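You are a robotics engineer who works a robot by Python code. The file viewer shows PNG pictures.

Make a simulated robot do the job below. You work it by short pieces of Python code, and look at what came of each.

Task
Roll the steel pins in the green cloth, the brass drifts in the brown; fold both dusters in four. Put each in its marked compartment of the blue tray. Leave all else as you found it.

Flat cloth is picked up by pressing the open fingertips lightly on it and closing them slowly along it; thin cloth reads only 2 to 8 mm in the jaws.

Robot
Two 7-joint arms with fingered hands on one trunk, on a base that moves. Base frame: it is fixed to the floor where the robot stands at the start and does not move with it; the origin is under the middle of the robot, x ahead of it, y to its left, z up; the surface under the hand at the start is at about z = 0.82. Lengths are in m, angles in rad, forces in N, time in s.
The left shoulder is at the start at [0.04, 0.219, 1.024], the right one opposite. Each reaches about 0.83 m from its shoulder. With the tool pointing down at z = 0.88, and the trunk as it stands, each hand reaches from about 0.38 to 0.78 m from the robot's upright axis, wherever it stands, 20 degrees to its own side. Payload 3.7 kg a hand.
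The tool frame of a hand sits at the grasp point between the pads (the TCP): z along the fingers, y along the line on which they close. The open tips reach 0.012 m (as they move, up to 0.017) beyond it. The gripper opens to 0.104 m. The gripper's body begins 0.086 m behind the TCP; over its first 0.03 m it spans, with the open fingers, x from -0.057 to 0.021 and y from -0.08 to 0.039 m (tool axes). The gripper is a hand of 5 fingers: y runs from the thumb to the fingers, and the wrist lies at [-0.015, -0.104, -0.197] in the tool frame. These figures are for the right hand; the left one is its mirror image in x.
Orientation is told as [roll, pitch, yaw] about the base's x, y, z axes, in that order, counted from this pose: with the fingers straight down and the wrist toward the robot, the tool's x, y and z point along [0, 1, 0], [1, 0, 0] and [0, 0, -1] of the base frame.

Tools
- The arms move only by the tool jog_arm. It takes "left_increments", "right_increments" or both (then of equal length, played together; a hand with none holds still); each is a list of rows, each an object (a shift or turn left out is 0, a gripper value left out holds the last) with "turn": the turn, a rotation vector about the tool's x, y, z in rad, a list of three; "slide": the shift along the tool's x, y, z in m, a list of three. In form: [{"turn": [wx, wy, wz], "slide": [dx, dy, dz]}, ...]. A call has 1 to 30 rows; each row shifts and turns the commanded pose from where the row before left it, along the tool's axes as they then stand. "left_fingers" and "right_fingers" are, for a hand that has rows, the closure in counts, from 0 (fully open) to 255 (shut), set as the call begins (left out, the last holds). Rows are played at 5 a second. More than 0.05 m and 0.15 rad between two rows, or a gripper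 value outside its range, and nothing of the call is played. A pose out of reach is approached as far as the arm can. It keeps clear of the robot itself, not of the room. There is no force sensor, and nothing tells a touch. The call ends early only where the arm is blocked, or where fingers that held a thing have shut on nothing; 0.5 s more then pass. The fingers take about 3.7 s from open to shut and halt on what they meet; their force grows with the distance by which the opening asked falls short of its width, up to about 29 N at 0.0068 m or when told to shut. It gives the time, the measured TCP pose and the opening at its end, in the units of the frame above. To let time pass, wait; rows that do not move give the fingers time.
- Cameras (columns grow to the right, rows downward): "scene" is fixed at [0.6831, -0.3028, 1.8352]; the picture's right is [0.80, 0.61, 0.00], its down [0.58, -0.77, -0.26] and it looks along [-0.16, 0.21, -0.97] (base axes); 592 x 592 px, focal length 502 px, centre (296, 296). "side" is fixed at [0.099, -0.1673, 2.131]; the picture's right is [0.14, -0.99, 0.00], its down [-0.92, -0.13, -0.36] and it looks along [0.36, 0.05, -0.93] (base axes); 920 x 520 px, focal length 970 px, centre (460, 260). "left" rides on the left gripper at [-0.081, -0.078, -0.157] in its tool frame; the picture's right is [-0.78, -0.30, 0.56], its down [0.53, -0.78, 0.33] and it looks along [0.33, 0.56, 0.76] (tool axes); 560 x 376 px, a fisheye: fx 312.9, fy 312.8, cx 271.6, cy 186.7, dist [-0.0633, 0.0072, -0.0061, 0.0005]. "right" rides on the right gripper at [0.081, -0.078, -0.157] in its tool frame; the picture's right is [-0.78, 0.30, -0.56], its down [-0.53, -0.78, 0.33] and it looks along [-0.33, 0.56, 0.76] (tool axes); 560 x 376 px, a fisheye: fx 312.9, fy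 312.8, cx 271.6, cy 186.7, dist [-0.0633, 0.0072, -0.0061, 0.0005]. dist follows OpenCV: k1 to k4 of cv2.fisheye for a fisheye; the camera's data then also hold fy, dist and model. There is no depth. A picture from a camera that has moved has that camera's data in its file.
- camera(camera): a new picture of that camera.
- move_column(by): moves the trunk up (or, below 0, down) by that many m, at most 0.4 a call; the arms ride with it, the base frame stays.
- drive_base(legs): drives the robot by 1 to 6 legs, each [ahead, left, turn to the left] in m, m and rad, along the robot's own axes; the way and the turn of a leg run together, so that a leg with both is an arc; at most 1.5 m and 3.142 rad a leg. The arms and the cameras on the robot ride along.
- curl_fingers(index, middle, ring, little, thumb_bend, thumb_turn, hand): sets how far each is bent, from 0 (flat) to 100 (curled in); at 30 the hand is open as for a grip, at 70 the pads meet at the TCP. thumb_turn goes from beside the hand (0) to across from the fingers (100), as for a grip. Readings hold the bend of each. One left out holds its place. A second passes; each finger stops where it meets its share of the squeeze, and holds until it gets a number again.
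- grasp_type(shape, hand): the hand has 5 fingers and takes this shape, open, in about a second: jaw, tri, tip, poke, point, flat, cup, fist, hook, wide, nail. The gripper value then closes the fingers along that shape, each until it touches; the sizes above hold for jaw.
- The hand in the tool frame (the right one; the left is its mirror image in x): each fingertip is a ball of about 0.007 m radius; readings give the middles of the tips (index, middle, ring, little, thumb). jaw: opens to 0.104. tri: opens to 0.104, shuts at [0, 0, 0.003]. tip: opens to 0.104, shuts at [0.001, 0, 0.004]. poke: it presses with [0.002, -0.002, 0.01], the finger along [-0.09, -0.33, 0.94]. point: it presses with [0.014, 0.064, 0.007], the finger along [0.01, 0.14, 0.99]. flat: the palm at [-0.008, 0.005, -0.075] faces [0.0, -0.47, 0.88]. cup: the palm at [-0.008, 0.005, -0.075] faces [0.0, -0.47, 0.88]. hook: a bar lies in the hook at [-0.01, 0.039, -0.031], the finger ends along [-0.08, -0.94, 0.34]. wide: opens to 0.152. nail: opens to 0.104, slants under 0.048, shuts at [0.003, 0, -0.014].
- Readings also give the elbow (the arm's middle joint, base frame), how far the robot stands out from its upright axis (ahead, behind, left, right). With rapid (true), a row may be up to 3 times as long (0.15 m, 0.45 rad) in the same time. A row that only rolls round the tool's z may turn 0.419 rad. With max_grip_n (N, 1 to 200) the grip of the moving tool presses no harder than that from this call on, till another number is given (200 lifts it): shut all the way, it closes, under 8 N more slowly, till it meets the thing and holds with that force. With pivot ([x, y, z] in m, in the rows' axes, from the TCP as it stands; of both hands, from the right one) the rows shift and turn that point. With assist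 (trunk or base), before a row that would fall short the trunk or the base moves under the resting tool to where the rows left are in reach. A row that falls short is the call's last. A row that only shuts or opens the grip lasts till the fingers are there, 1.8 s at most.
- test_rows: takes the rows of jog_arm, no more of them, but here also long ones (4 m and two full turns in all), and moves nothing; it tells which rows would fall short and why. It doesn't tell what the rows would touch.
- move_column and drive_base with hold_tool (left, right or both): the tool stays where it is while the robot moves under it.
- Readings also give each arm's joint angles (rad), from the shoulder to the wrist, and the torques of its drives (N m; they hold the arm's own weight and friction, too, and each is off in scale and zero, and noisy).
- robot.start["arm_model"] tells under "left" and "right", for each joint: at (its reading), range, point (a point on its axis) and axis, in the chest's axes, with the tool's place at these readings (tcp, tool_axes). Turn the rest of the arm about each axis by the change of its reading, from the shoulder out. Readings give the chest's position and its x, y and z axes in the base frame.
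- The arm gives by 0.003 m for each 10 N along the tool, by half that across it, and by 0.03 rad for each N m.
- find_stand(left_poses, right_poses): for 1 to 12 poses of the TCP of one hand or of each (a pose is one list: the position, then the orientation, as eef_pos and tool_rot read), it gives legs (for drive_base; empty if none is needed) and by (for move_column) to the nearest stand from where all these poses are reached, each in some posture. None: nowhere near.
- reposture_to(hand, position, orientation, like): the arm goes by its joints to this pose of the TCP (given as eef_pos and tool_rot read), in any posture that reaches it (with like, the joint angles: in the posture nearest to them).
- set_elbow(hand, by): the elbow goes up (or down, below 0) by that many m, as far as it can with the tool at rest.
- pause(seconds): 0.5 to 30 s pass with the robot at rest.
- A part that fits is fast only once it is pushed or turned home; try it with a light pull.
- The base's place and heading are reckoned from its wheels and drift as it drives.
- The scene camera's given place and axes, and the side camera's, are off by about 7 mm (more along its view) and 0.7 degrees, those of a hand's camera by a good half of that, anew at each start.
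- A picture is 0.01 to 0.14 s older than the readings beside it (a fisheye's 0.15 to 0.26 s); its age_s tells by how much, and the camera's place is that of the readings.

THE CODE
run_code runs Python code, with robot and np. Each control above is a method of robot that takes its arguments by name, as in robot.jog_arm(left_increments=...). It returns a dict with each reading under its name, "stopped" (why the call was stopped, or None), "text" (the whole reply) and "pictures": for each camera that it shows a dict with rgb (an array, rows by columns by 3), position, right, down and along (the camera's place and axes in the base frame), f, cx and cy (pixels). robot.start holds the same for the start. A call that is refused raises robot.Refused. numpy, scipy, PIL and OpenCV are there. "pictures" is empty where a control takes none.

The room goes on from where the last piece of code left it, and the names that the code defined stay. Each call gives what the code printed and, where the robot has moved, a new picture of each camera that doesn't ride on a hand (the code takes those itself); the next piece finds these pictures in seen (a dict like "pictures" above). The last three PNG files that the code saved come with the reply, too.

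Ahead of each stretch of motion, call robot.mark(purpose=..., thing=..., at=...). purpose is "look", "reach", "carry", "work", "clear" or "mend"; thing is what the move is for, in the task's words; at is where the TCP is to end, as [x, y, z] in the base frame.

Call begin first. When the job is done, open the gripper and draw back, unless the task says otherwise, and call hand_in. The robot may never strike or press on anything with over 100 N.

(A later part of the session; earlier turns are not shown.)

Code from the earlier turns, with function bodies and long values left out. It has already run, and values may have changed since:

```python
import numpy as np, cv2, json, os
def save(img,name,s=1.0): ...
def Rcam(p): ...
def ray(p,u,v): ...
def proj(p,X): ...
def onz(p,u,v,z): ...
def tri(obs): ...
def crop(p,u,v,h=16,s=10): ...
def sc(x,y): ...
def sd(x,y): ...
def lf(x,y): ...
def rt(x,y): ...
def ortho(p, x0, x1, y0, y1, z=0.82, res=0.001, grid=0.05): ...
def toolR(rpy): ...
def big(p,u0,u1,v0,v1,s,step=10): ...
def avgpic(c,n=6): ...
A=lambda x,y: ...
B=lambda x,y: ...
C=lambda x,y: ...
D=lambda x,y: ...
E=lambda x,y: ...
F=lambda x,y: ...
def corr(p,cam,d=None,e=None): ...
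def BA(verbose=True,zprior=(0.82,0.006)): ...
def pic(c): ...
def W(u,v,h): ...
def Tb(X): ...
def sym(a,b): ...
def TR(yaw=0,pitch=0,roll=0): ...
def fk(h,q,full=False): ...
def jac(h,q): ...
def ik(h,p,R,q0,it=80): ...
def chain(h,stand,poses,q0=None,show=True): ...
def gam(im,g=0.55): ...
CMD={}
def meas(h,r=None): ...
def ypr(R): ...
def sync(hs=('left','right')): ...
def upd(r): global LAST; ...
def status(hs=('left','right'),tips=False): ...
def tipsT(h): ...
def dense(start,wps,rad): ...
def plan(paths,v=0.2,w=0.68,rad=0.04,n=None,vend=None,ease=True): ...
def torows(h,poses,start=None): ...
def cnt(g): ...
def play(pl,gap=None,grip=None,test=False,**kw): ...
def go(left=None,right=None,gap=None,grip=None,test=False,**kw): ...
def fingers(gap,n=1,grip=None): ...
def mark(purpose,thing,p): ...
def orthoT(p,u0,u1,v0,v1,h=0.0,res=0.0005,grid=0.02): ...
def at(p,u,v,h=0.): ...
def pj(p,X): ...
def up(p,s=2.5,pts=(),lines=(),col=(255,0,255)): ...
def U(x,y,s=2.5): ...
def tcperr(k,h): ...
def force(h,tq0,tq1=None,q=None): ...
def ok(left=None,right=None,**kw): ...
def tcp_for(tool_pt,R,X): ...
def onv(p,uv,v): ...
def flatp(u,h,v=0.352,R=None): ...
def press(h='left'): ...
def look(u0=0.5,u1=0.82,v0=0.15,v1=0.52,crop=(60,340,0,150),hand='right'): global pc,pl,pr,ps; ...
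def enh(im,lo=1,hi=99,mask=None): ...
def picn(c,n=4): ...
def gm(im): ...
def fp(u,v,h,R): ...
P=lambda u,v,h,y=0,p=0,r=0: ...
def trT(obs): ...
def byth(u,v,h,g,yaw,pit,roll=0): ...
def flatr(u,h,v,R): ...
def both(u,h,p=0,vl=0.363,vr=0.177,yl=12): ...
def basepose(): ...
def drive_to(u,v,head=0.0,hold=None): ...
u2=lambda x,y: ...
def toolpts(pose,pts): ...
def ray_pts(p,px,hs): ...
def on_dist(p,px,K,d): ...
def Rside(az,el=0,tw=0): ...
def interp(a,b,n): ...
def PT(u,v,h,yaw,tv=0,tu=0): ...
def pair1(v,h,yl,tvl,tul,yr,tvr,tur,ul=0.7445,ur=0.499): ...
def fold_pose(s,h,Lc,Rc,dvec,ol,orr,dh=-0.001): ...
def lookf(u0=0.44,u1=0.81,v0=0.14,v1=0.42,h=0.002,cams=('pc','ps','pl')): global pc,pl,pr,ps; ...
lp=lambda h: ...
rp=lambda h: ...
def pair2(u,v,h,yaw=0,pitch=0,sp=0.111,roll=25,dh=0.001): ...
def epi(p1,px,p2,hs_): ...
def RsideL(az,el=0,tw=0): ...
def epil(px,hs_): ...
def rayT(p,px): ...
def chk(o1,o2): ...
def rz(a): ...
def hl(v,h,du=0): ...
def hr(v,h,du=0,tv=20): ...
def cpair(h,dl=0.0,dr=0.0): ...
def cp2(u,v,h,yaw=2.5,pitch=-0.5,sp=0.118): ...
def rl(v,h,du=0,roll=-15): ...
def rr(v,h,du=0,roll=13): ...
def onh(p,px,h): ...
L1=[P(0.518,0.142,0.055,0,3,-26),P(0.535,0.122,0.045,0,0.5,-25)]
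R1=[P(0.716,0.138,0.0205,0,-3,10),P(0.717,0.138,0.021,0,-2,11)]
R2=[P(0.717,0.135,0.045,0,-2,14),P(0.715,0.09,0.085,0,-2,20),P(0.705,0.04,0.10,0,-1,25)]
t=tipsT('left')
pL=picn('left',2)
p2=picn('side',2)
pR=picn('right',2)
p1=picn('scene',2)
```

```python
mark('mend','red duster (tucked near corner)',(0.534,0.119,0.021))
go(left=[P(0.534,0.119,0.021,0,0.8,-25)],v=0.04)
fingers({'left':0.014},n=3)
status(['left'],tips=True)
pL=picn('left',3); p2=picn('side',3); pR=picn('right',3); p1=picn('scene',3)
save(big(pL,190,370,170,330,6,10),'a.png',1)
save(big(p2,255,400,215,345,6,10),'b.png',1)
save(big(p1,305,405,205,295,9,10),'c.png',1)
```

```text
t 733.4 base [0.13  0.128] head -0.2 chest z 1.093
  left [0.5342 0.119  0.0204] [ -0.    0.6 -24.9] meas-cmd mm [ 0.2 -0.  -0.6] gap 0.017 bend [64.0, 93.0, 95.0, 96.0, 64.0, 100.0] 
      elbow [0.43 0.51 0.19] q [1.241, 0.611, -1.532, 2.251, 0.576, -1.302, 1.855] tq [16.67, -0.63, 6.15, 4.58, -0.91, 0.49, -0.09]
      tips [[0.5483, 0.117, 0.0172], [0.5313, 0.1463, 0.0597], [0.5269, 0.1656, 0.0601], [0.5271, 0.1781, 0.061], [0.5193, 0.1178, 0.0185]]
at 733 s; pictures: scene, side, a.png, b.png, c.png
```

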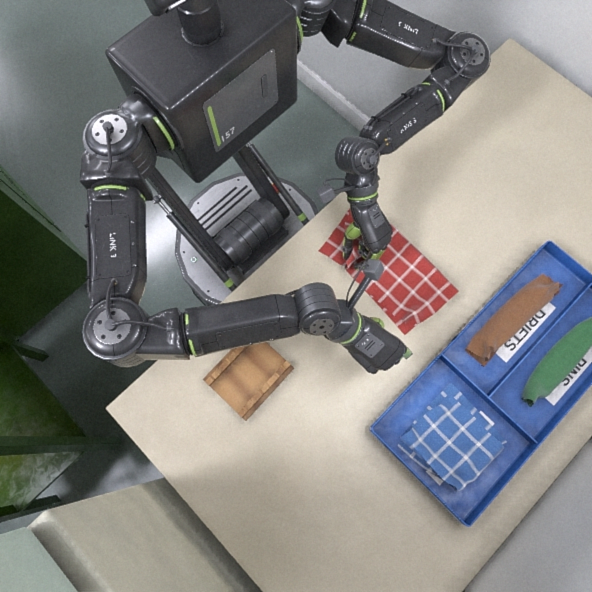

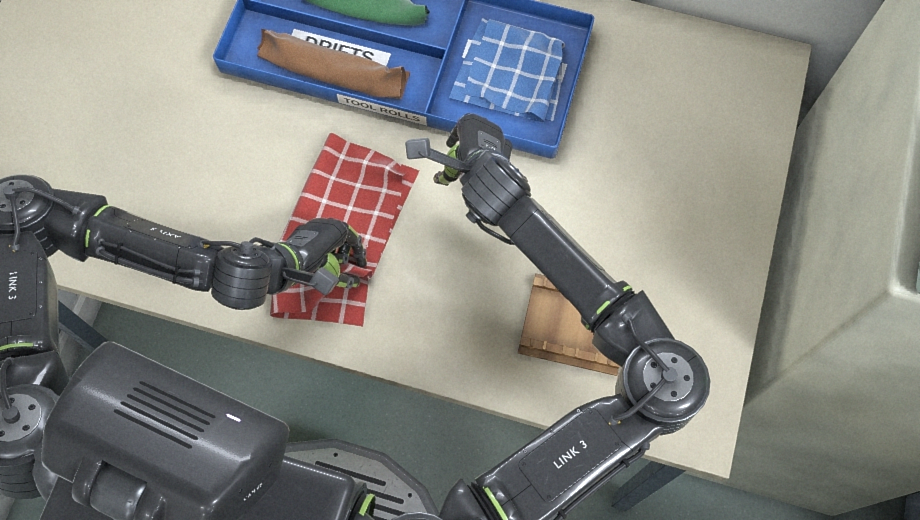

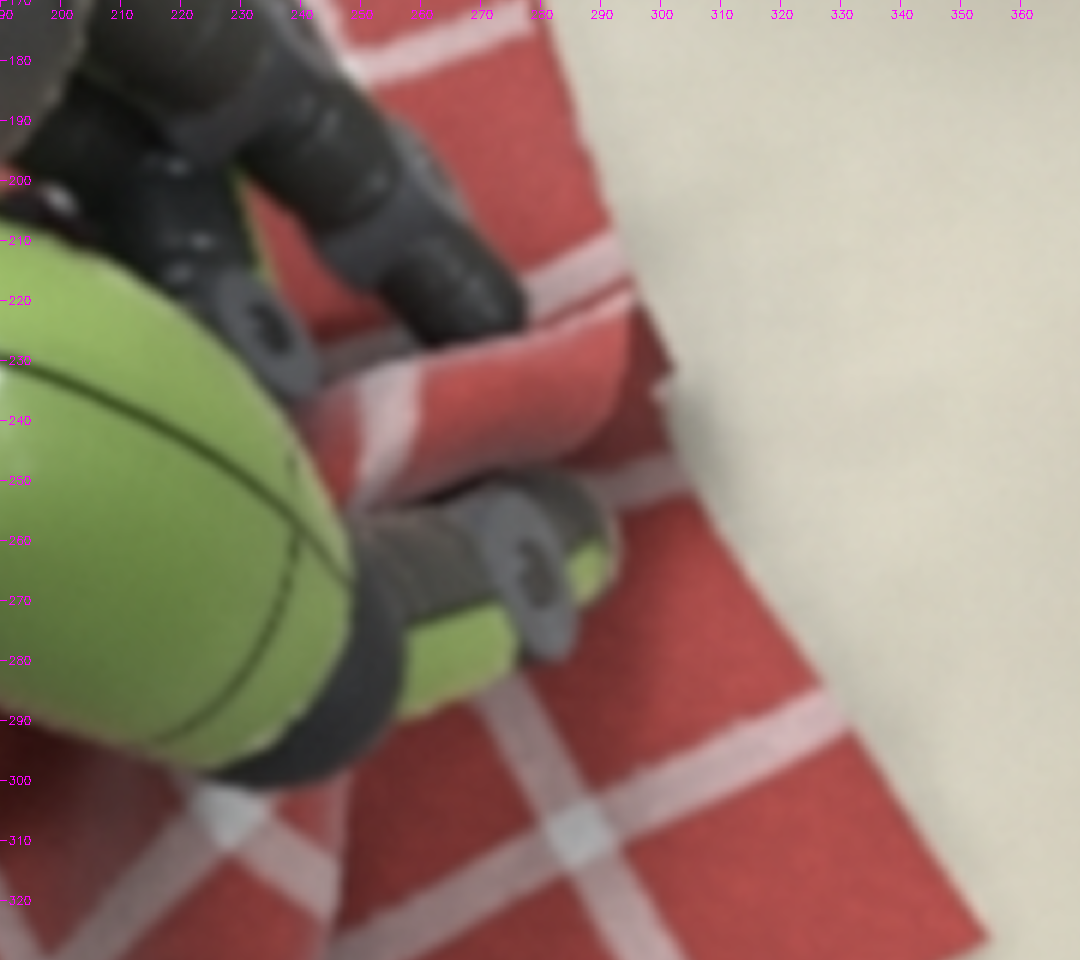

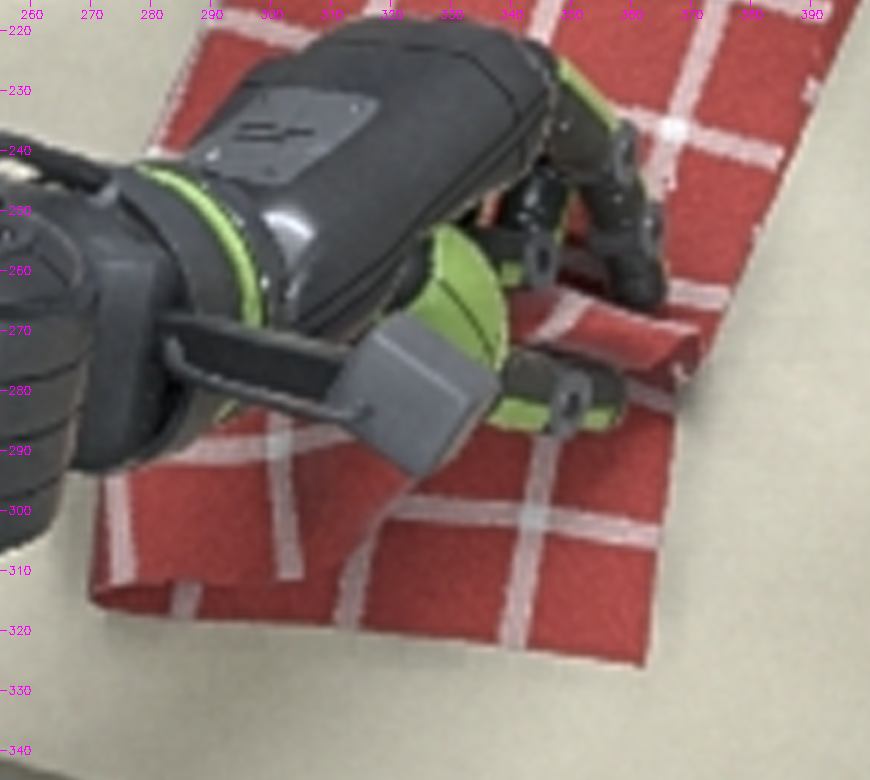

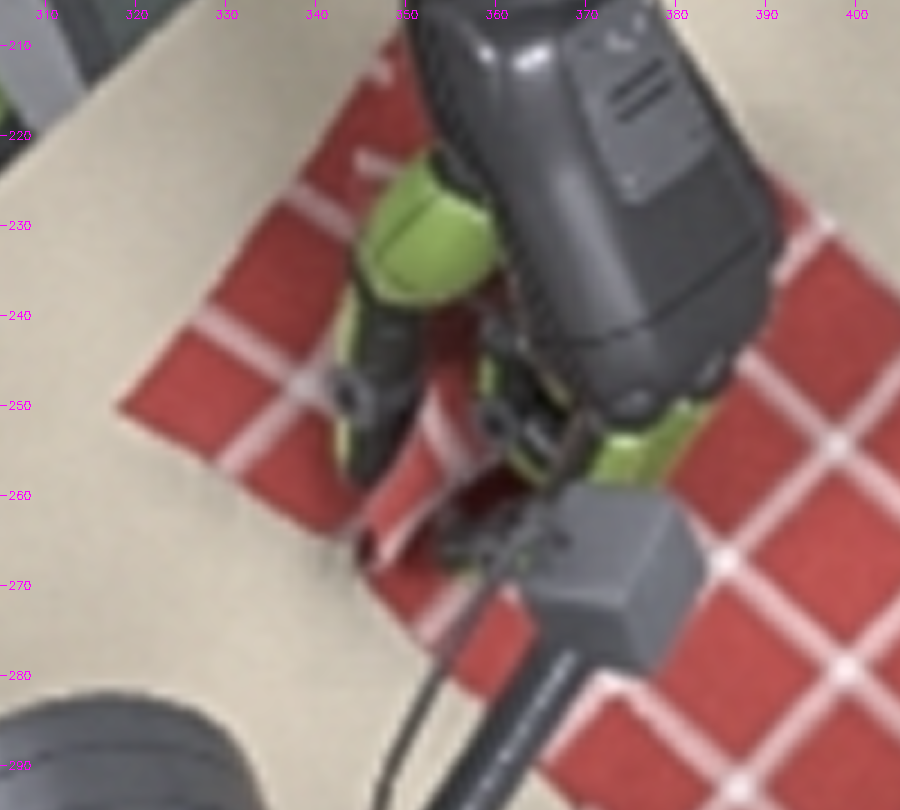

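```python
print(chk((pL,(295,219)),(p1,(347,268))))
print(chk((p2,(370.5,270)),(p1,(347,268))))
print(chk((pL,(299,235)),(p1,(344.5,265))))
print(chk((pL,(254,232)),(p1,(356,257))))
print(chk((pL,(355,326)),(p1,(318,250))))
save(big(pR,60,220,290,376,7,10),'a.png',1)
```

```text
[0.5427 0.0997 0.0196] res [1.5 0.3] [ 0.4 -0.2]
[0.5427 0.0997 0.0196]
[0.543  0.0991 0.0207] res [0.4 0.4] [ 0.4 -0.1]
[0.543  0.0991 0.0207]
[0.5334 0.1015 0.0153] res [0.5 0.1] [ 0.2 -0.1]
[0.5334 0.1015 0.0153]
[0.5403 0.1271 0.0282] res [ 0.6 -0. ] [ 0.1 -0.1]
[0.5403 0.1271 0.0282]
[0.4665 0.0895 0.0004] res [-0.8 -0.4] [-0.2 -0. ]
[0.4665 0.0895 0.0004]
at 733 s; pictures: a.png
```

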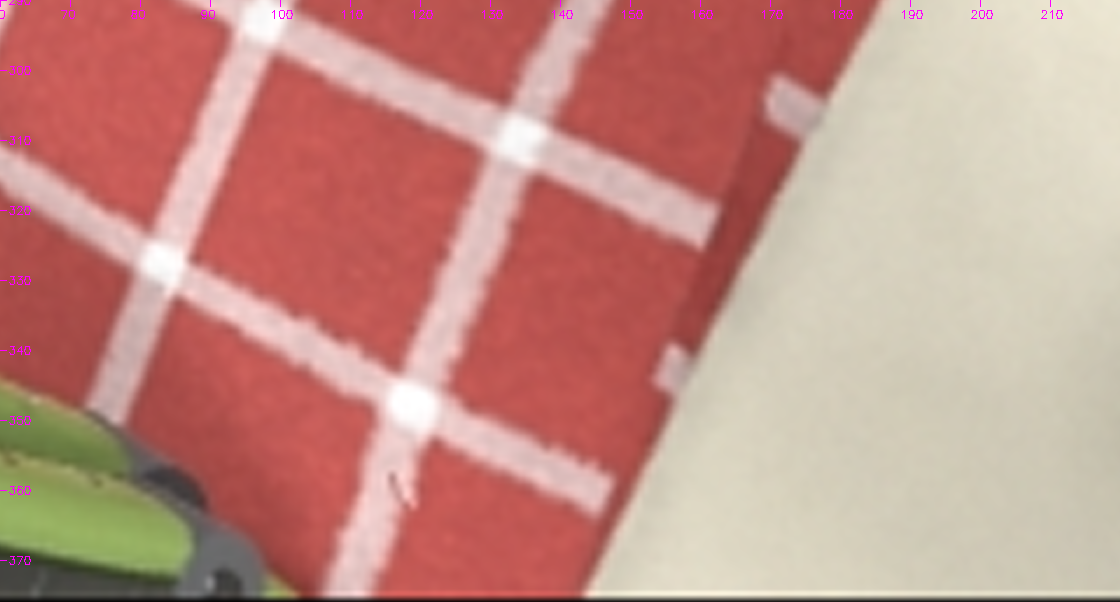

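```python
go(left=[P(0.535,0.121,0.0232,0,0.8,-25)],v=0.03)
fingers({'left':0.002},n=5,grip=6)
fingers({'left':0.0},n=2,grip=10)
status(['left'],tips=True)
t=tipsT('left'); print('tipdist',np.linalg.norm(np.array(t[0])-np.array(t[4])))
go(left=[P(0.534,0.126,0.035,0,0.8,-25),P(0.532,0.133,0.048,0,0.8,-25)],v=0.04)
t=tipsT('left'); print('tipdist',np.linalg.norm(np.array(t[0])-np.array(t[4])))
pL=picn('left',3); p2=picn('side',3); pR=picn('right',3); p1=picn('scene',3)
save(big(pL,150,420,130,376,4,10),'a.png',1)
save(big(p2,255,400,215,345,6,10),'b.png',1)
save(big(p1,305,405,205,295,9,10),'c.png',1)
```

```text
t 736.3 base [0.13  0.128] head -0.2 chest z 1.093
  left [0.535  0.1214 0.0227] [ -0.    0.6 -24.9] meas-cmd mm [-0.   0.4 -0.5] gap 0.0038 bend [70.0, 100.0, 100.0, 100.0, 68.0, 100.0] 
      elbow [0.43 0.51 0.19] q [1.246, 0.62, -1.527, 2.255, 0.586, -1.3, 1.85] tq [15.81, -0.74, 6.76, 4.13, -0.96, 0.49, -0.11]
      tips [[0.5424, 0.1184, 0.0196], [0.5335, 0.154, 0.0721], [0.5307, 0.1717, 0.0711], [0.5294, 0.1849, 0.0703], [0.5267, 0.1198, 0.0215]]
tipdist 0.015963708842245964
tipdist 0.016349006085998066
at 737 s; pictures: scene, side, a.png, b.png, c.png
```

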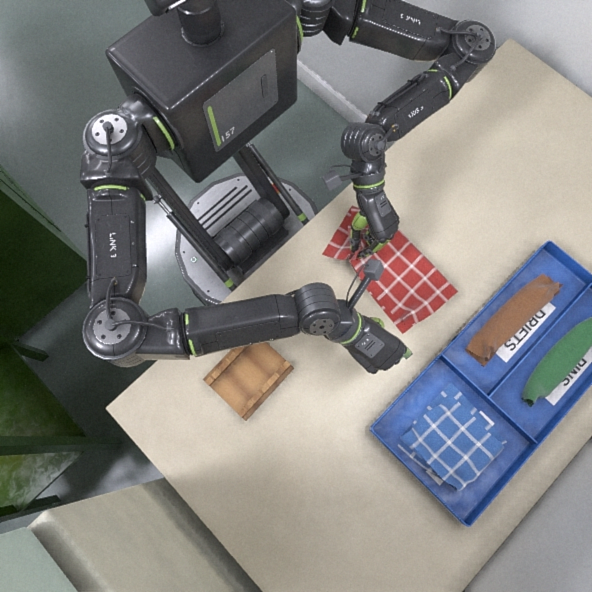

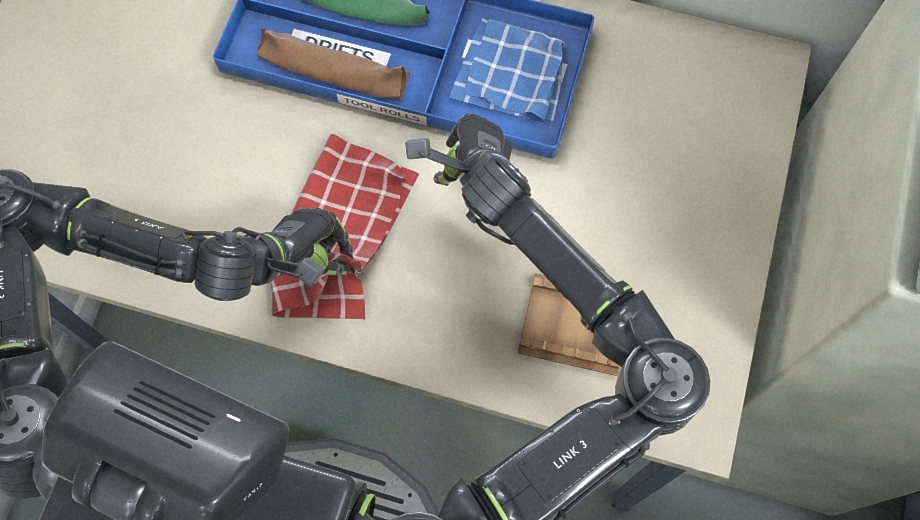

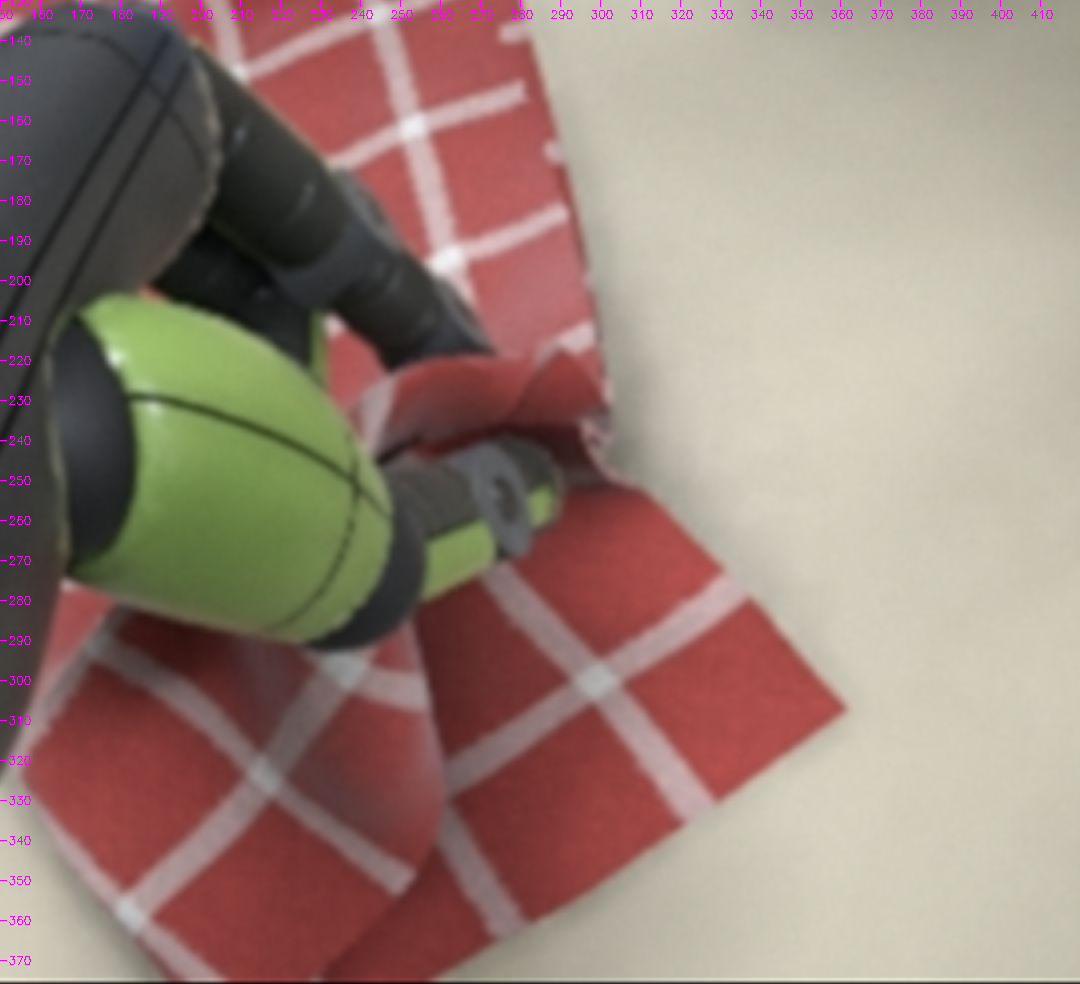

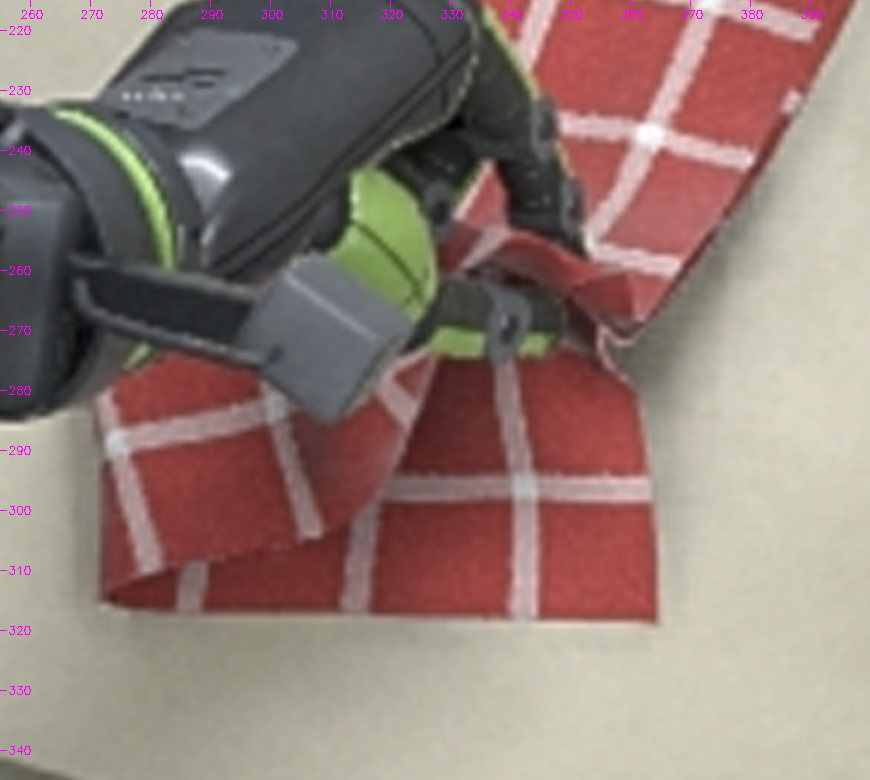

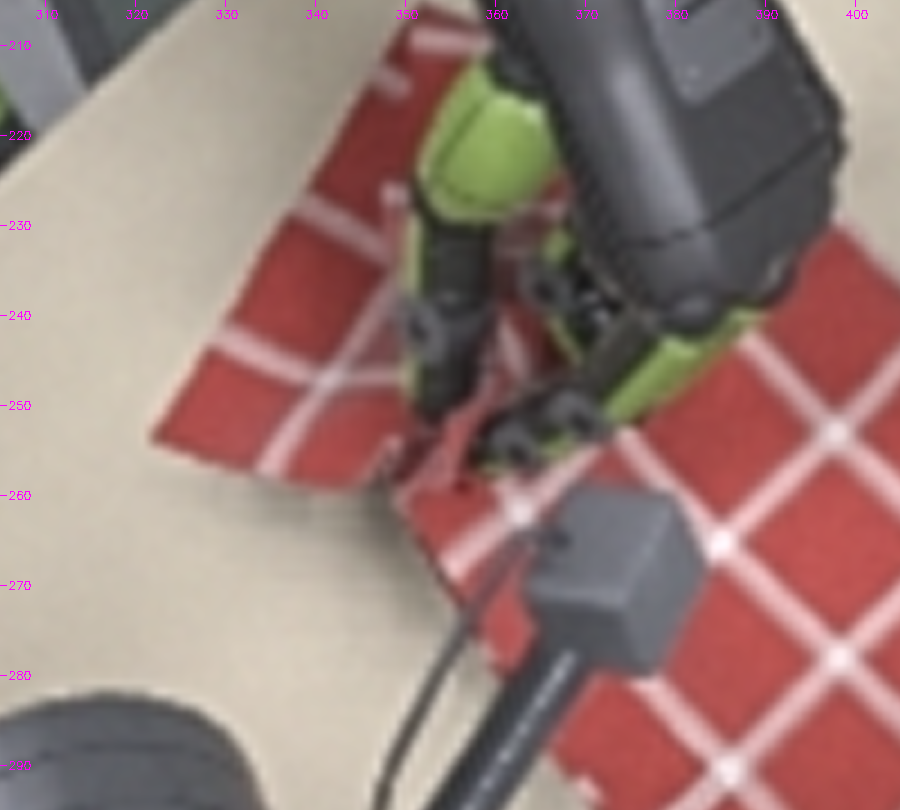

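```python
mark('mend','red duster (set down, to fold anew)',(0.49,0.112,0.05))
go(left=[P(0.534,0.122,0.028,0,0.3,-25),P(0.534,0.118,0.0125,0,-0.3,-25)],v=0.05)
fingers({'left':0.036},n=6)
go(left=[P(0.533,0.116,0.035,0,-0.5,-25),P(0.51,0.113,0.05,0,-0.5,-25),P(0.49,0.112,0.05,0,-0.5,-25)],gap={'left':0.032},v=0.08)
status(['left','right'],tips=True)
pL=picn('left',3); p2=picn('side',3); pR=picn('right',3); p1=picn('scene',3)
save(np.hstack([orthoT(p1,0.42,0.8,0.04,0.34,h=0.002,res=0.0006),orthoT(p2,0.42,0.8,0.04,0.34,h=0.002,res=0.0006)]),'c.png',1)
save(orthoT(pL,0.43,0.60,0.06,0.22,h=0.002,res=0.0002),'a.png',1)
save(orthoT(pR,0.62,0.78,0.05,0.2,h=0.002,res=0.0002),'b.png',1)
```

```text
t 742.5 base [0.13  0.128] head -0.2 chest z 1.093
  left [0.4904 0.1122 0.0497] [ -0.   -0.4 -25.2] meas-cmd mm [ 0.4  0.2 -0.3] gap 0.0336 bend [57.0, 93.0, 95.0, 96.0, 57.0, 100.0] 
      elbow [0.44 0.5  0.19] q [1.26, 0.565, -1.501, 2.412, 0.581, -1.484, 1.951] tq [15.47, -0.88, 6.17, 3.77, -0.87, 0.49, -0.11]
      tips [[0.5137, 0.1102, 0.0462], [0.4866, 0.1394, 0.0885], [0.483, 0.1587, 0.0891], [0.4823, 0.171, 0.0905], [0.4674, 0.1111, 0.0479]]
  right [0.7055 0.0399 0.099 ] [-0.3 -0.7 24.9] meas-cmd mm [ 0.5 -0.1 -1. ] gap 0.0406 bend [54.0, 93.0, 95.0, 96.0, 55.0, 100.0] 
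      elbow [ 0.42 -0.29  0.28] q [1.595, 0.73, -1.607, 1.726, -2.0, 0.89, -1.833] tq [15.72, -0.06, 7.5, -0.56, -0.44, -0.68, -0.02]
      tips [[0.7336, 0.0412, 0.0953], [0.7004, 0.0123, 0.1378], [0.6969, -0.0057, 0.1385], [0.6954, -0.019, 0.1402], [0.6765, 0.0413, 0.0958]]
at 743 s; pictures: scene, side, c.png, a.png, b.png
```

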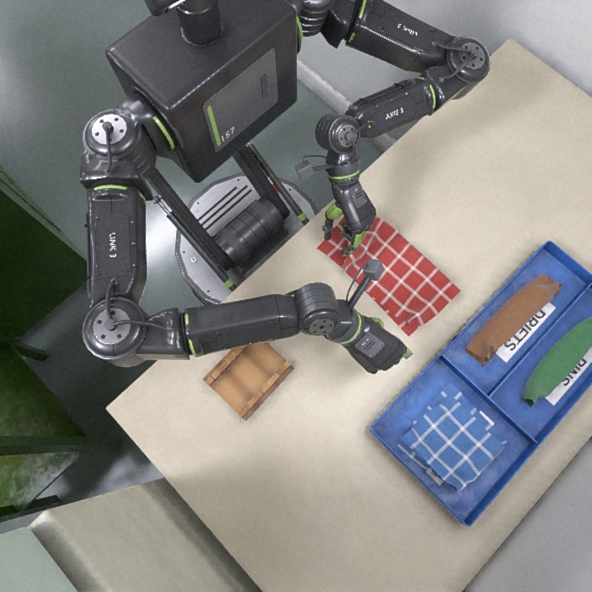

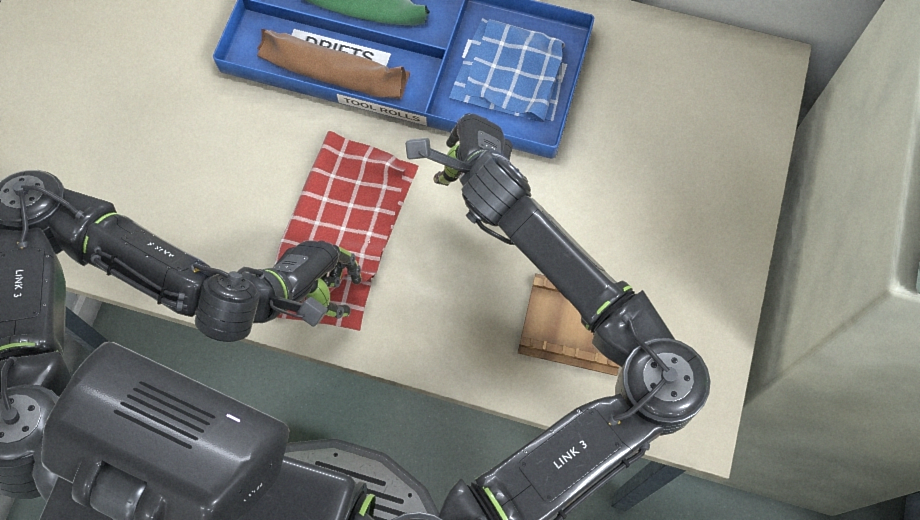

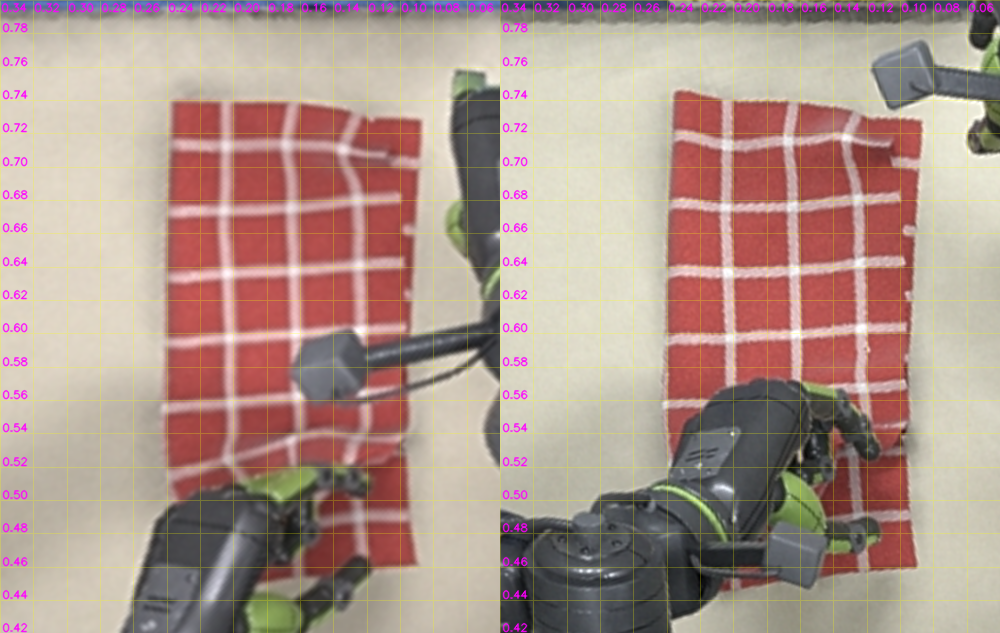

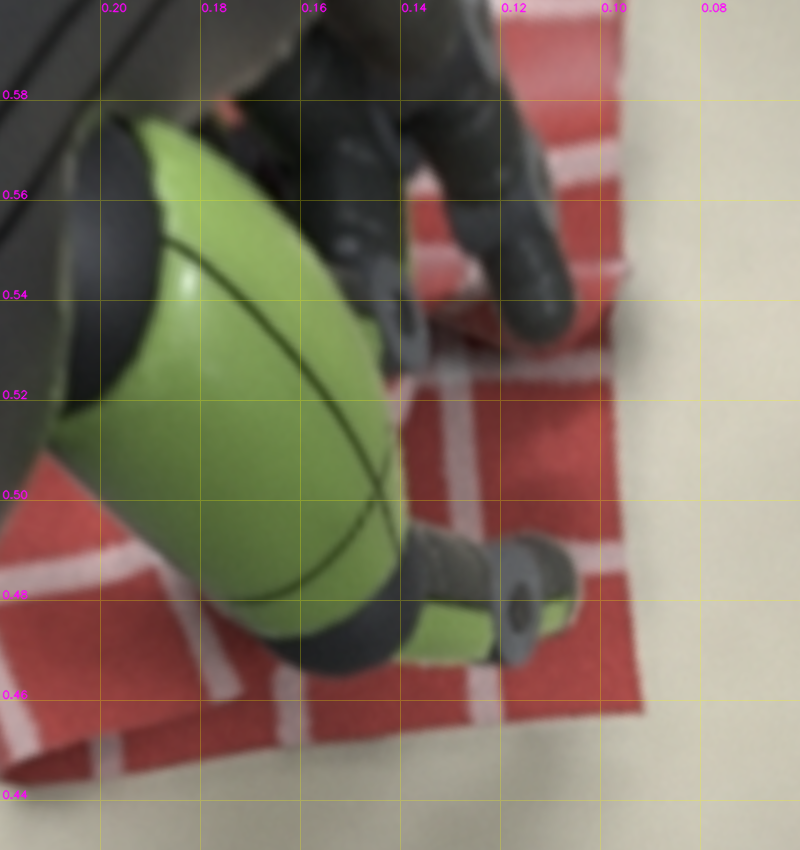

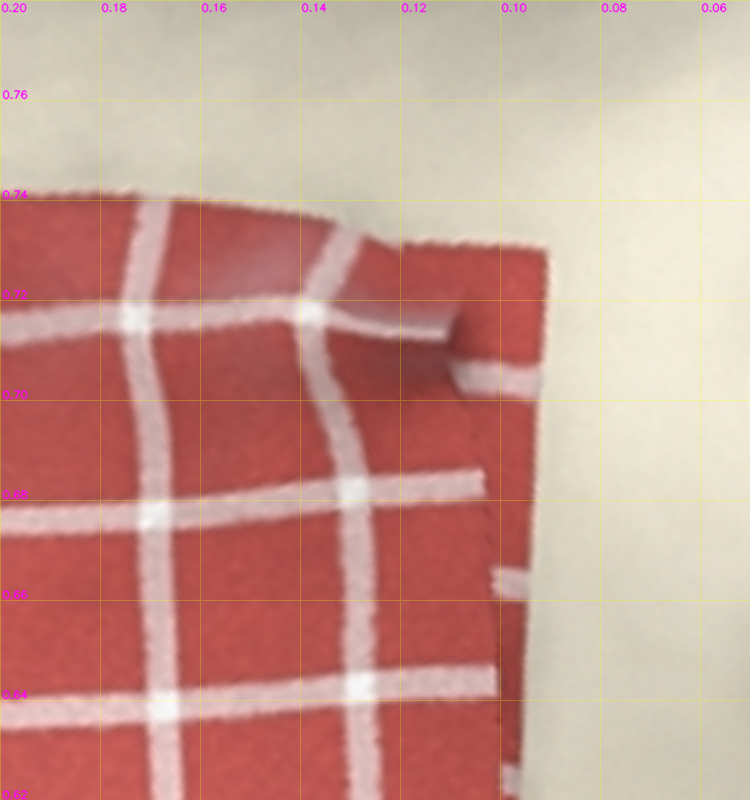

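```python
mark('mend','red duster (hem corners)',(0.486,0.1075,0.028))
Ls=[P(0.488,0.109,0.04,3,-1.5,-20),P(0.4865,0.1075,0.028,5,-2.2,-17)]
Rs=[P(0.703,0.085,0.06,1,-1,25),P(0.7015,0.1005,0.028,2,-1.3,24)]
print(ok(left=Ls,right=Rs))
go(left=Ls,right=Rs,gap={'left':0.031,'right':0.031},v=0.08)
status(['left','right'],tips=True)
pL=picn('left',3); pR=picn('right',3)
import cv2
def draw_tips(img,h,u0,u1,v0,v1,res):
    img=np.ascontiguousarray(img)
    t=tipsT(h)
    for k in (0,4):
        cv2.circle(img,(int((v1-t[k][1])/res),int((u1-t[k][0])/res)),int(0.007/res),(0,255,255),1)
    return img
a=draw_tips(np.array(orthoT(pL,0.43,0.56,0.07,0.19,h=0.002,res=0.0002)),'left',0.43,0.56,0.07,0.19,0.0002)
b=draw_tips(np.array(orthoT(pR,0.63,0.76,0.06,0.18,h=0.002,res=0.0002)),'right',0.63,0.76,0.06,0.18,0.0002)
save(np.hstack([a[:648],b[:648]]),'a.png',1)
```

```text
(True, 'every row is in reach')
t 744.3 base [0.13  0.128] head -0.2 chest z 1.093
  left [0.4861 0.1076 0.028 ] [  5.   -2.1 -17.2] meas-cmd mm [-0.4  0.1  0. ] gap 0.0317 bend [58.0, 93.0, 95.0, 96.0, 58.0, 100.0] 
      elbow [0.46 0.45 0.19] q [1.276, 0.4, -1.59, 2.363, 0.539, -1.716, 2.037] tq [15.57, -1.52, 6.07, 4.15, -0.99, 0.21, -0.1]
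      tips [[0.5096, 0.1083, 0.025], [0.4791, 0.1286, 0.0701], [0.4733, 0.1467, 0.0725], [0.471, 0.1588, 0.0754], [0.462, 0.1045, 0.0246]]
  right [0.7021 0.1006 0.0269] [ 1.7 -1.3 23.9] meas-cmd mm [ 0.6  0.1 -1.1] gap 0.0336 bend [58.0, 93.0, 95.0, 96.0, 58.0, 100.0] 
      elbow [ 0.45 -0.25  0.24] q [1.459, 0.564, -1.651, 1.662, -2.234, 0.843, -1.679] tq [16.96, 0.9, 7.62, 0.65, -0.55, -0.45, 0.05]
      tips [[0.7257, 0.1038, 0.0242], [0.6975, 0.0735, 0.0661], [0.6947, 0.0555, 0.0671], [0.6946, 0.0428, 0.0685], [0.6783, 0.1016, 0.0236]]
at 744 s; pictures: scene, side, a.png
```

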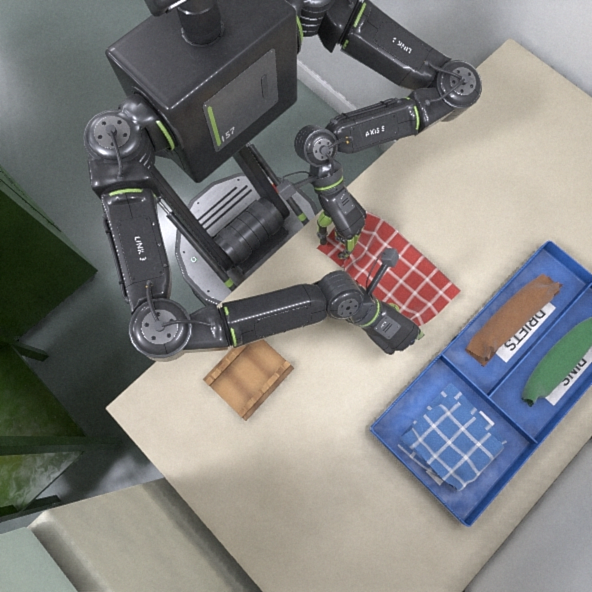

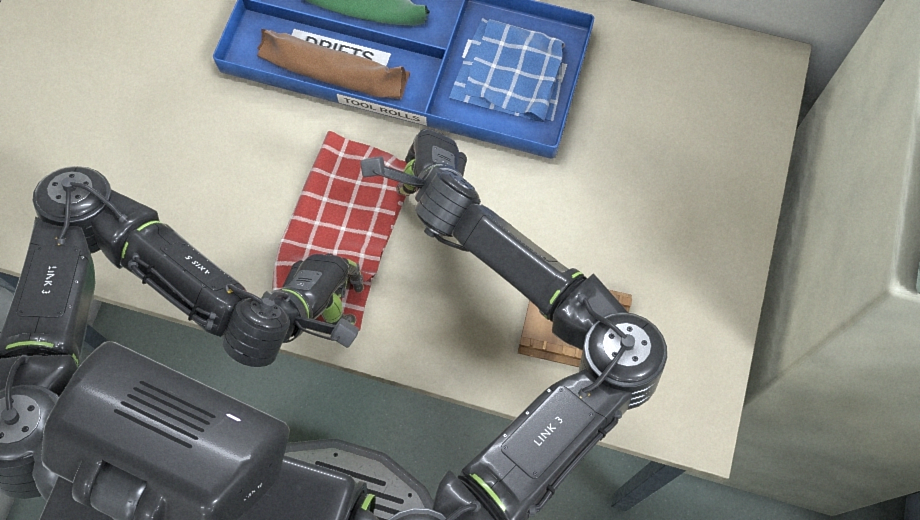

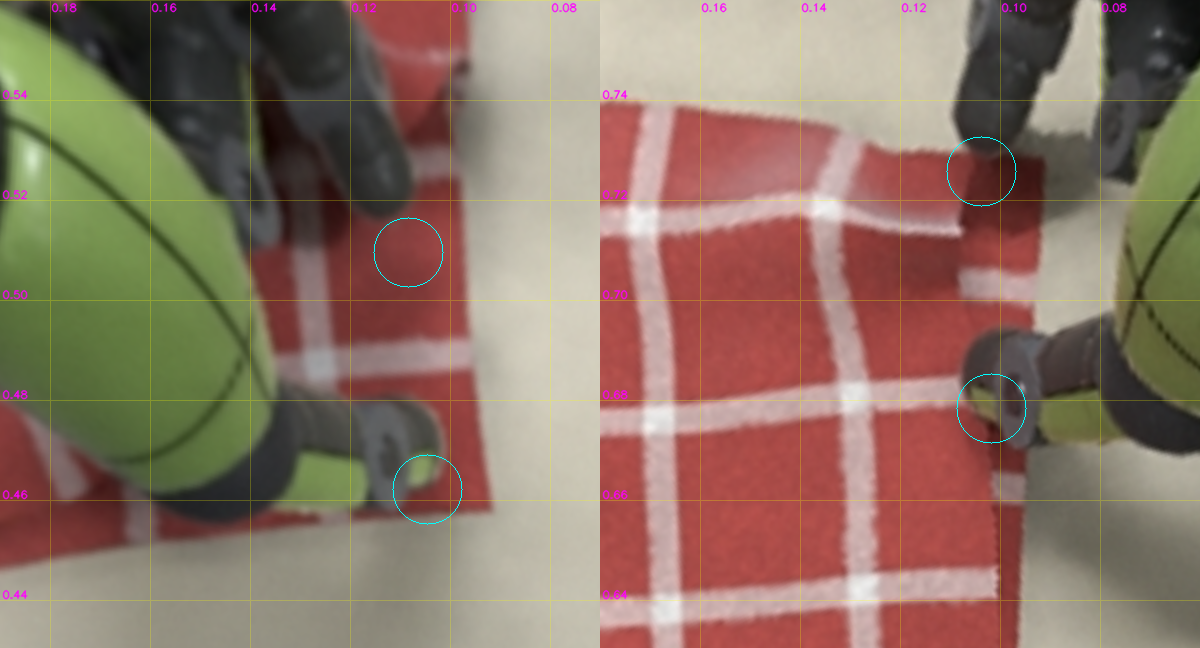

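```python
mark('mend','red duster (hem corners)',(0.488,0.1075,0.0098))
go(left=[P(0.488,0.1075,0.0098,5,-2.0,-17)],right=[P(0.699,0.0988,0.0115,2,-1.0,24)],v=0.04)
status(['left','right'],tips=True)
fingers({'left':0.002,'right':0.002},n=8,grip=6)
status(['left','right'],tips=True)
fingers({'left':0.0,'right':0.0},n=2,grip=10)
def td():
    for h in ('left','right'):
        t=tipsT(h); d=np.array(t[0])-np.array(t[4]); print(h,'tipdist %.4f'%np.linalg.norm(d),np.round(d,4))
td()
pL=picn('left',3); pR=picn('right',3)
save(big(pL,190,370,150,330,5,10),'a.png',1)
save(big(pR,180,360,160,340,5,10),'b.png',1)
```

```text
t 745.4 base [0.13  0.128] head -0.2 chest z 1.093
  left [0.4872 0.1071 0.0139] [  5.   -2.  -17.4] meas-cmd mm [-0.8 -0.4  4.1] gap 0.0322 bend [58.0, 93.0, 95.0, 96.0, 58.0, 100.0] 
      elbow [0.45 0.45 0.18] q [1.248, 0.412, -1.618, 2.34, 0.496, -1.679, 2.033] tq [12.03, -0.91, 3.56, 3.44, -0.56, 0.15, -0.26]
      tips [[0.5107, 0.1077, 0.0109], [0.4803, 0.1283, 0.0559], [0.4745, 0.1463, 0.0582], [0.4722, 0.1584, 0.0611], [0.4644, 0.1031, 0.0103]]
  right [0.6986 0.0994 0.0156] [ 1.7 -1.3 24.1] meas-cmd mm [-0.4  0.6  4.1] gap 0.0322 bend [60.0, 94.0, 96.0, 97.0, 58.0, 100.0] 
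      elbow [ 0.45 -0.25  0.24] q [1.45, 0.565, -1.681, 1.658, -2.258, 0.813, -1.655] tq [13.62, 0.47, 5.52, -0.52, -0.56, -0.13, -0.13]
      tips [[0.7179, 0.1027, 0.0134], [0.6949, 0.072, 0.0559], [0.6916, 0.0532, 0.0563], [0.6908, 0.0401, 0.0565], [0.6796, 0.1006, 0.0136]]
t 748.8 base [0.13  0.128] head -0.2 chest z 1.093
  left [0.4878 0.1073 0.0121] [  5.   -2.1 -17.4] meas-cmd mm [-0.2 -0.2  2.3] gap 0.0048 bend [70.0, 100.0, 100.0, 100.0, 68.0, 100.0] 
      elbow [0.45 0.45 0.18] q [1.244, 0.41, -1.623, 2.34, 0.487, -1.679, 2.035] tq [13.61, -0.63, 4.37, 3.64, -0.55, 0.1, -0.23]
      tips [[0.4943, 0.1046, 0.0088], [0.481, 0.1319, 0.0659], [0.4781, 0.1502, 0.0677], [0.4759, 0.1619, 0.0678], [0.4797, 0.1033, 0.0106]]
  right [0.6988 0.0995 0.0142] [ 1.9 -1.2 24.2] meas-cmd mm [-0.2  0.7  2.7] gap 0.0127 bend [70.0, 100.0, 100.0, 100.0, 67.0, 100.0] 
      elbow [ 0.45 -0.25  0.24] q [1.447, 0.565, -1.679, 1.658, -2.257, 0.808, -1.656] tq [14.35, 1.45, 5.36, -0.24, -0.3, -0.05, -0.17]
      tips [[0.7078, 0.1023, 0.013], [0.6976, 0.0684, 0.0646], [0.6957, 0.0497, 0.0638], [0.6941, 0.0378, 0.0623], [0.6919, 0.1016, 0.0144]]
left tipdist 0.0141 [ 0.014  -0.0003 -0.0009]
right tipdist 0.0100 [ 0.0098  0.0011 -0.0015]
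at 750 s; pictures: scene, side, a.png, b.png
```

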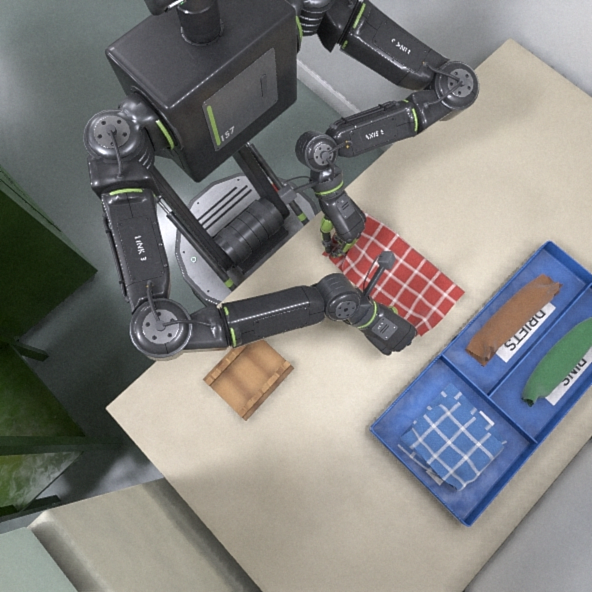

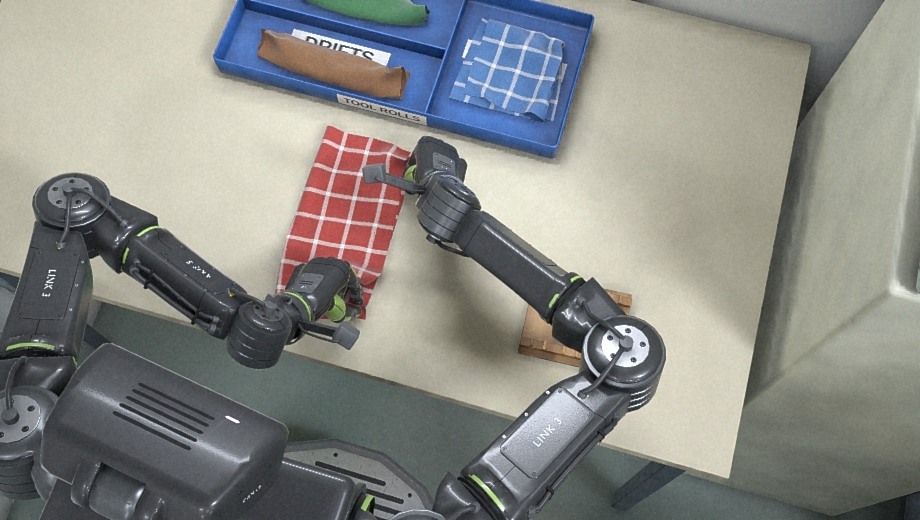

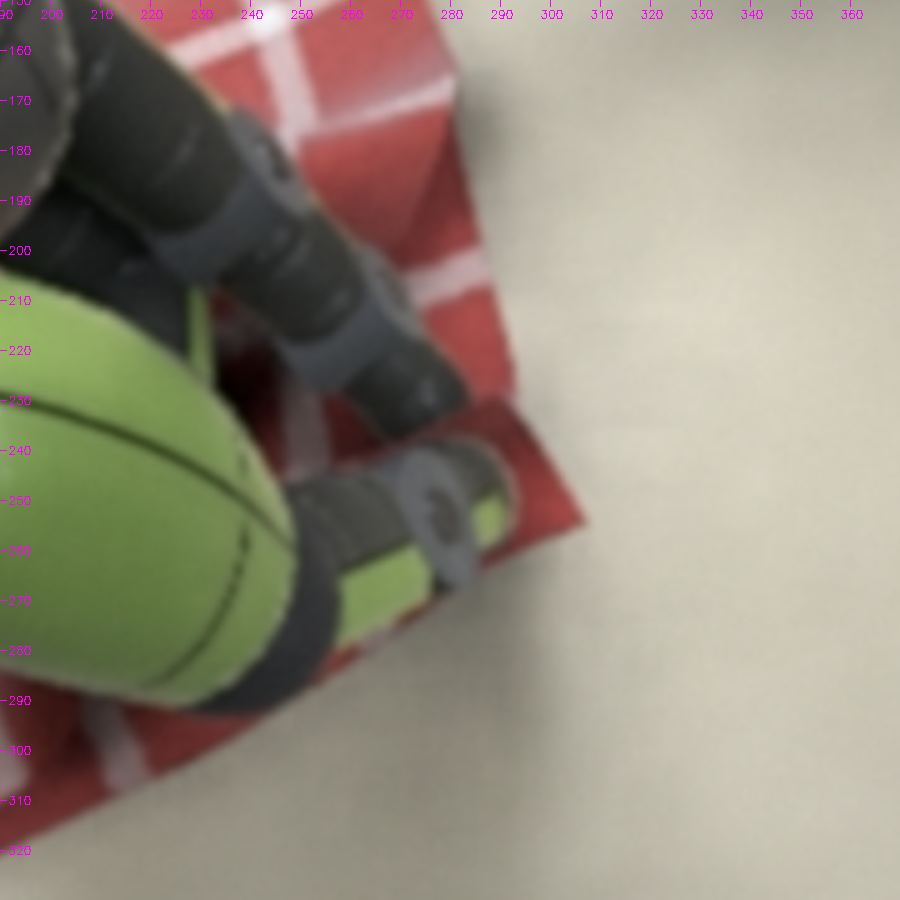

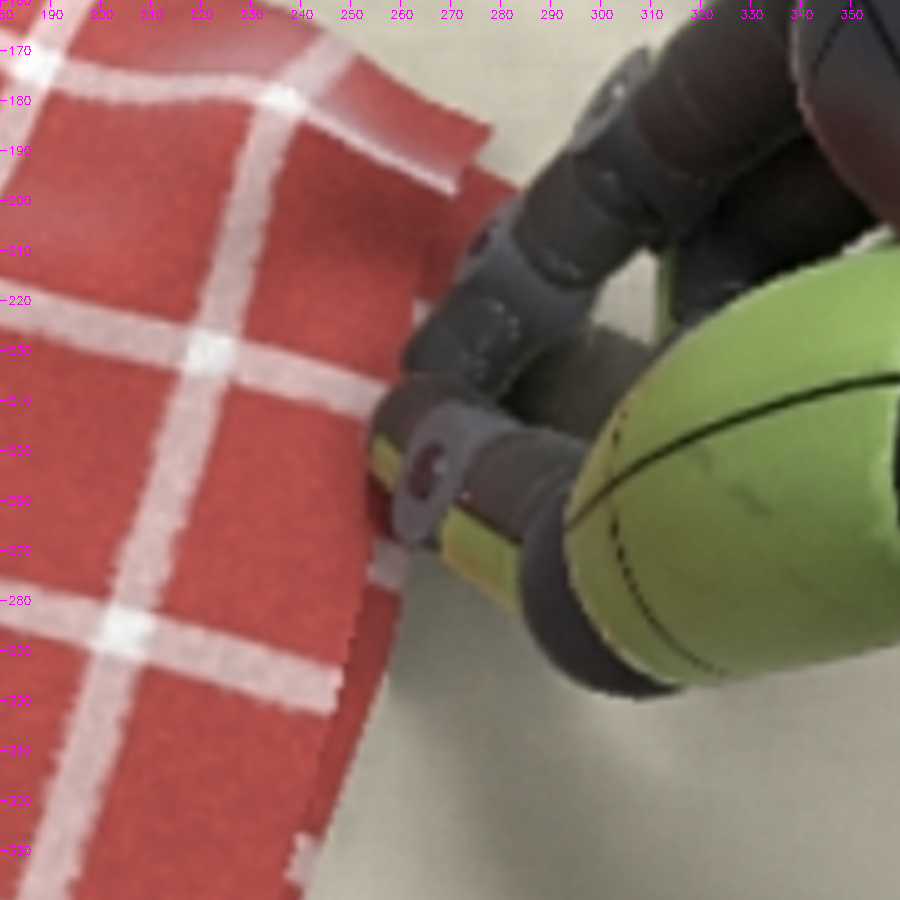

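```python
mark('mend','red duster (far hem corner)',(0.708,0.102,0.03))
sync()
CMD['left']=P(0.488,0.1075,0.0098,5,-2.0,-17)
print(CMD['left'][0],CMD['right'][0])
```

```text
[0.488  0.1075 0.0098] [0.6991 0.0992 0.0137]
at 750 s; pictures: none, as the robot has not moved
```

```python
CMD['right']=P(0.699,0.0988,0.0115,2,-1.0,24)
go(right=[P(0.701,0.099,0.024,2,-1.0,24),P(0.708,0.10,0.032,1,-1.3,24)],gap={'right':0.031},v=0.03,n=4)
status(['left','right'],tips=True); td()
pL=picn('left',3); pR=picn('right',3); p2=picn('side',3)
a=draw_tips(np.array(orthoT(pL,0.43,0.56,0.07,0.19,h=0.002,res=0.0002)),'left',0.43,0.56,0.07,0.19,0.0002)
b=draw_tips(np.array(orthoT(pR,0.63,0.76,0.06,0.18,h=0.002,res=0.0002)),'right',0.63,0.76,0.06,0.18,0.0002)
save(np.hstack([a[:648],b[:648]]),'a.png',1)
save(pR['rgb'],'b.png',2)
```

```text
t 751.0 base [0.13  0.128] head -0.2 chest z 1.093
  left [0.4882 0.1073 0.0121] [  5.   -2.1 -17.4] meas-cmd mm [ 0.2 -0.2  2.3] gap 0.0031 bend [70.0, 100.0, 100.0, 100.0, 68.0, 100.0] 
      elbow [0.45 0.45 0.18] q [1.244, 0.41, -1.623, 2.34, 0.485, -1.681, 2.035] tq [13.24, -1.02, 5.11, 4.06, -0.5, -0.01, -0.24]
      tips [[0.4947, 0.1032, 0.0097], [0.4814, 0.132, 0.0659], [0.4785, 0.1503, 0.0677], [0.4763, 0.162, 0.0678], [0.4806, 0.1035, 0.0106]]
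  right [0.708  0.1007 0.0318] [ 1.1 -1.3 23.7] meas-cmd mm [-0.   0.7 -0.2] gap 0.0307 bend [57.0, 94.0, 96.0, 96.0, 59.0, 100.0] 
      elbow [ 0.45 -0.24  0.25] q [1.484, 0.55, -1.667, 1.641, -2.217, 0.843, -1.672] tq [16.59, 0.59, 7.29, 0.32, -0.58, -0.49, 0.04]
      tips [[0.7312, 0.1032, 0.0287], [0.7041, 0.073, 0.072], [0.7017, 0.0551, 0.0725], [0.7, 0.0415, 0.0735], [0.6834, 0.1011, 0.0292]]
left tipdist 0.0141 [ 0.014  -0.0003 -0.0009]
right tipdist 0.0478 [ 0.0478  0.0021 -0.0004]
at 751 s; pictures: scene, side, a.png, b.png
```

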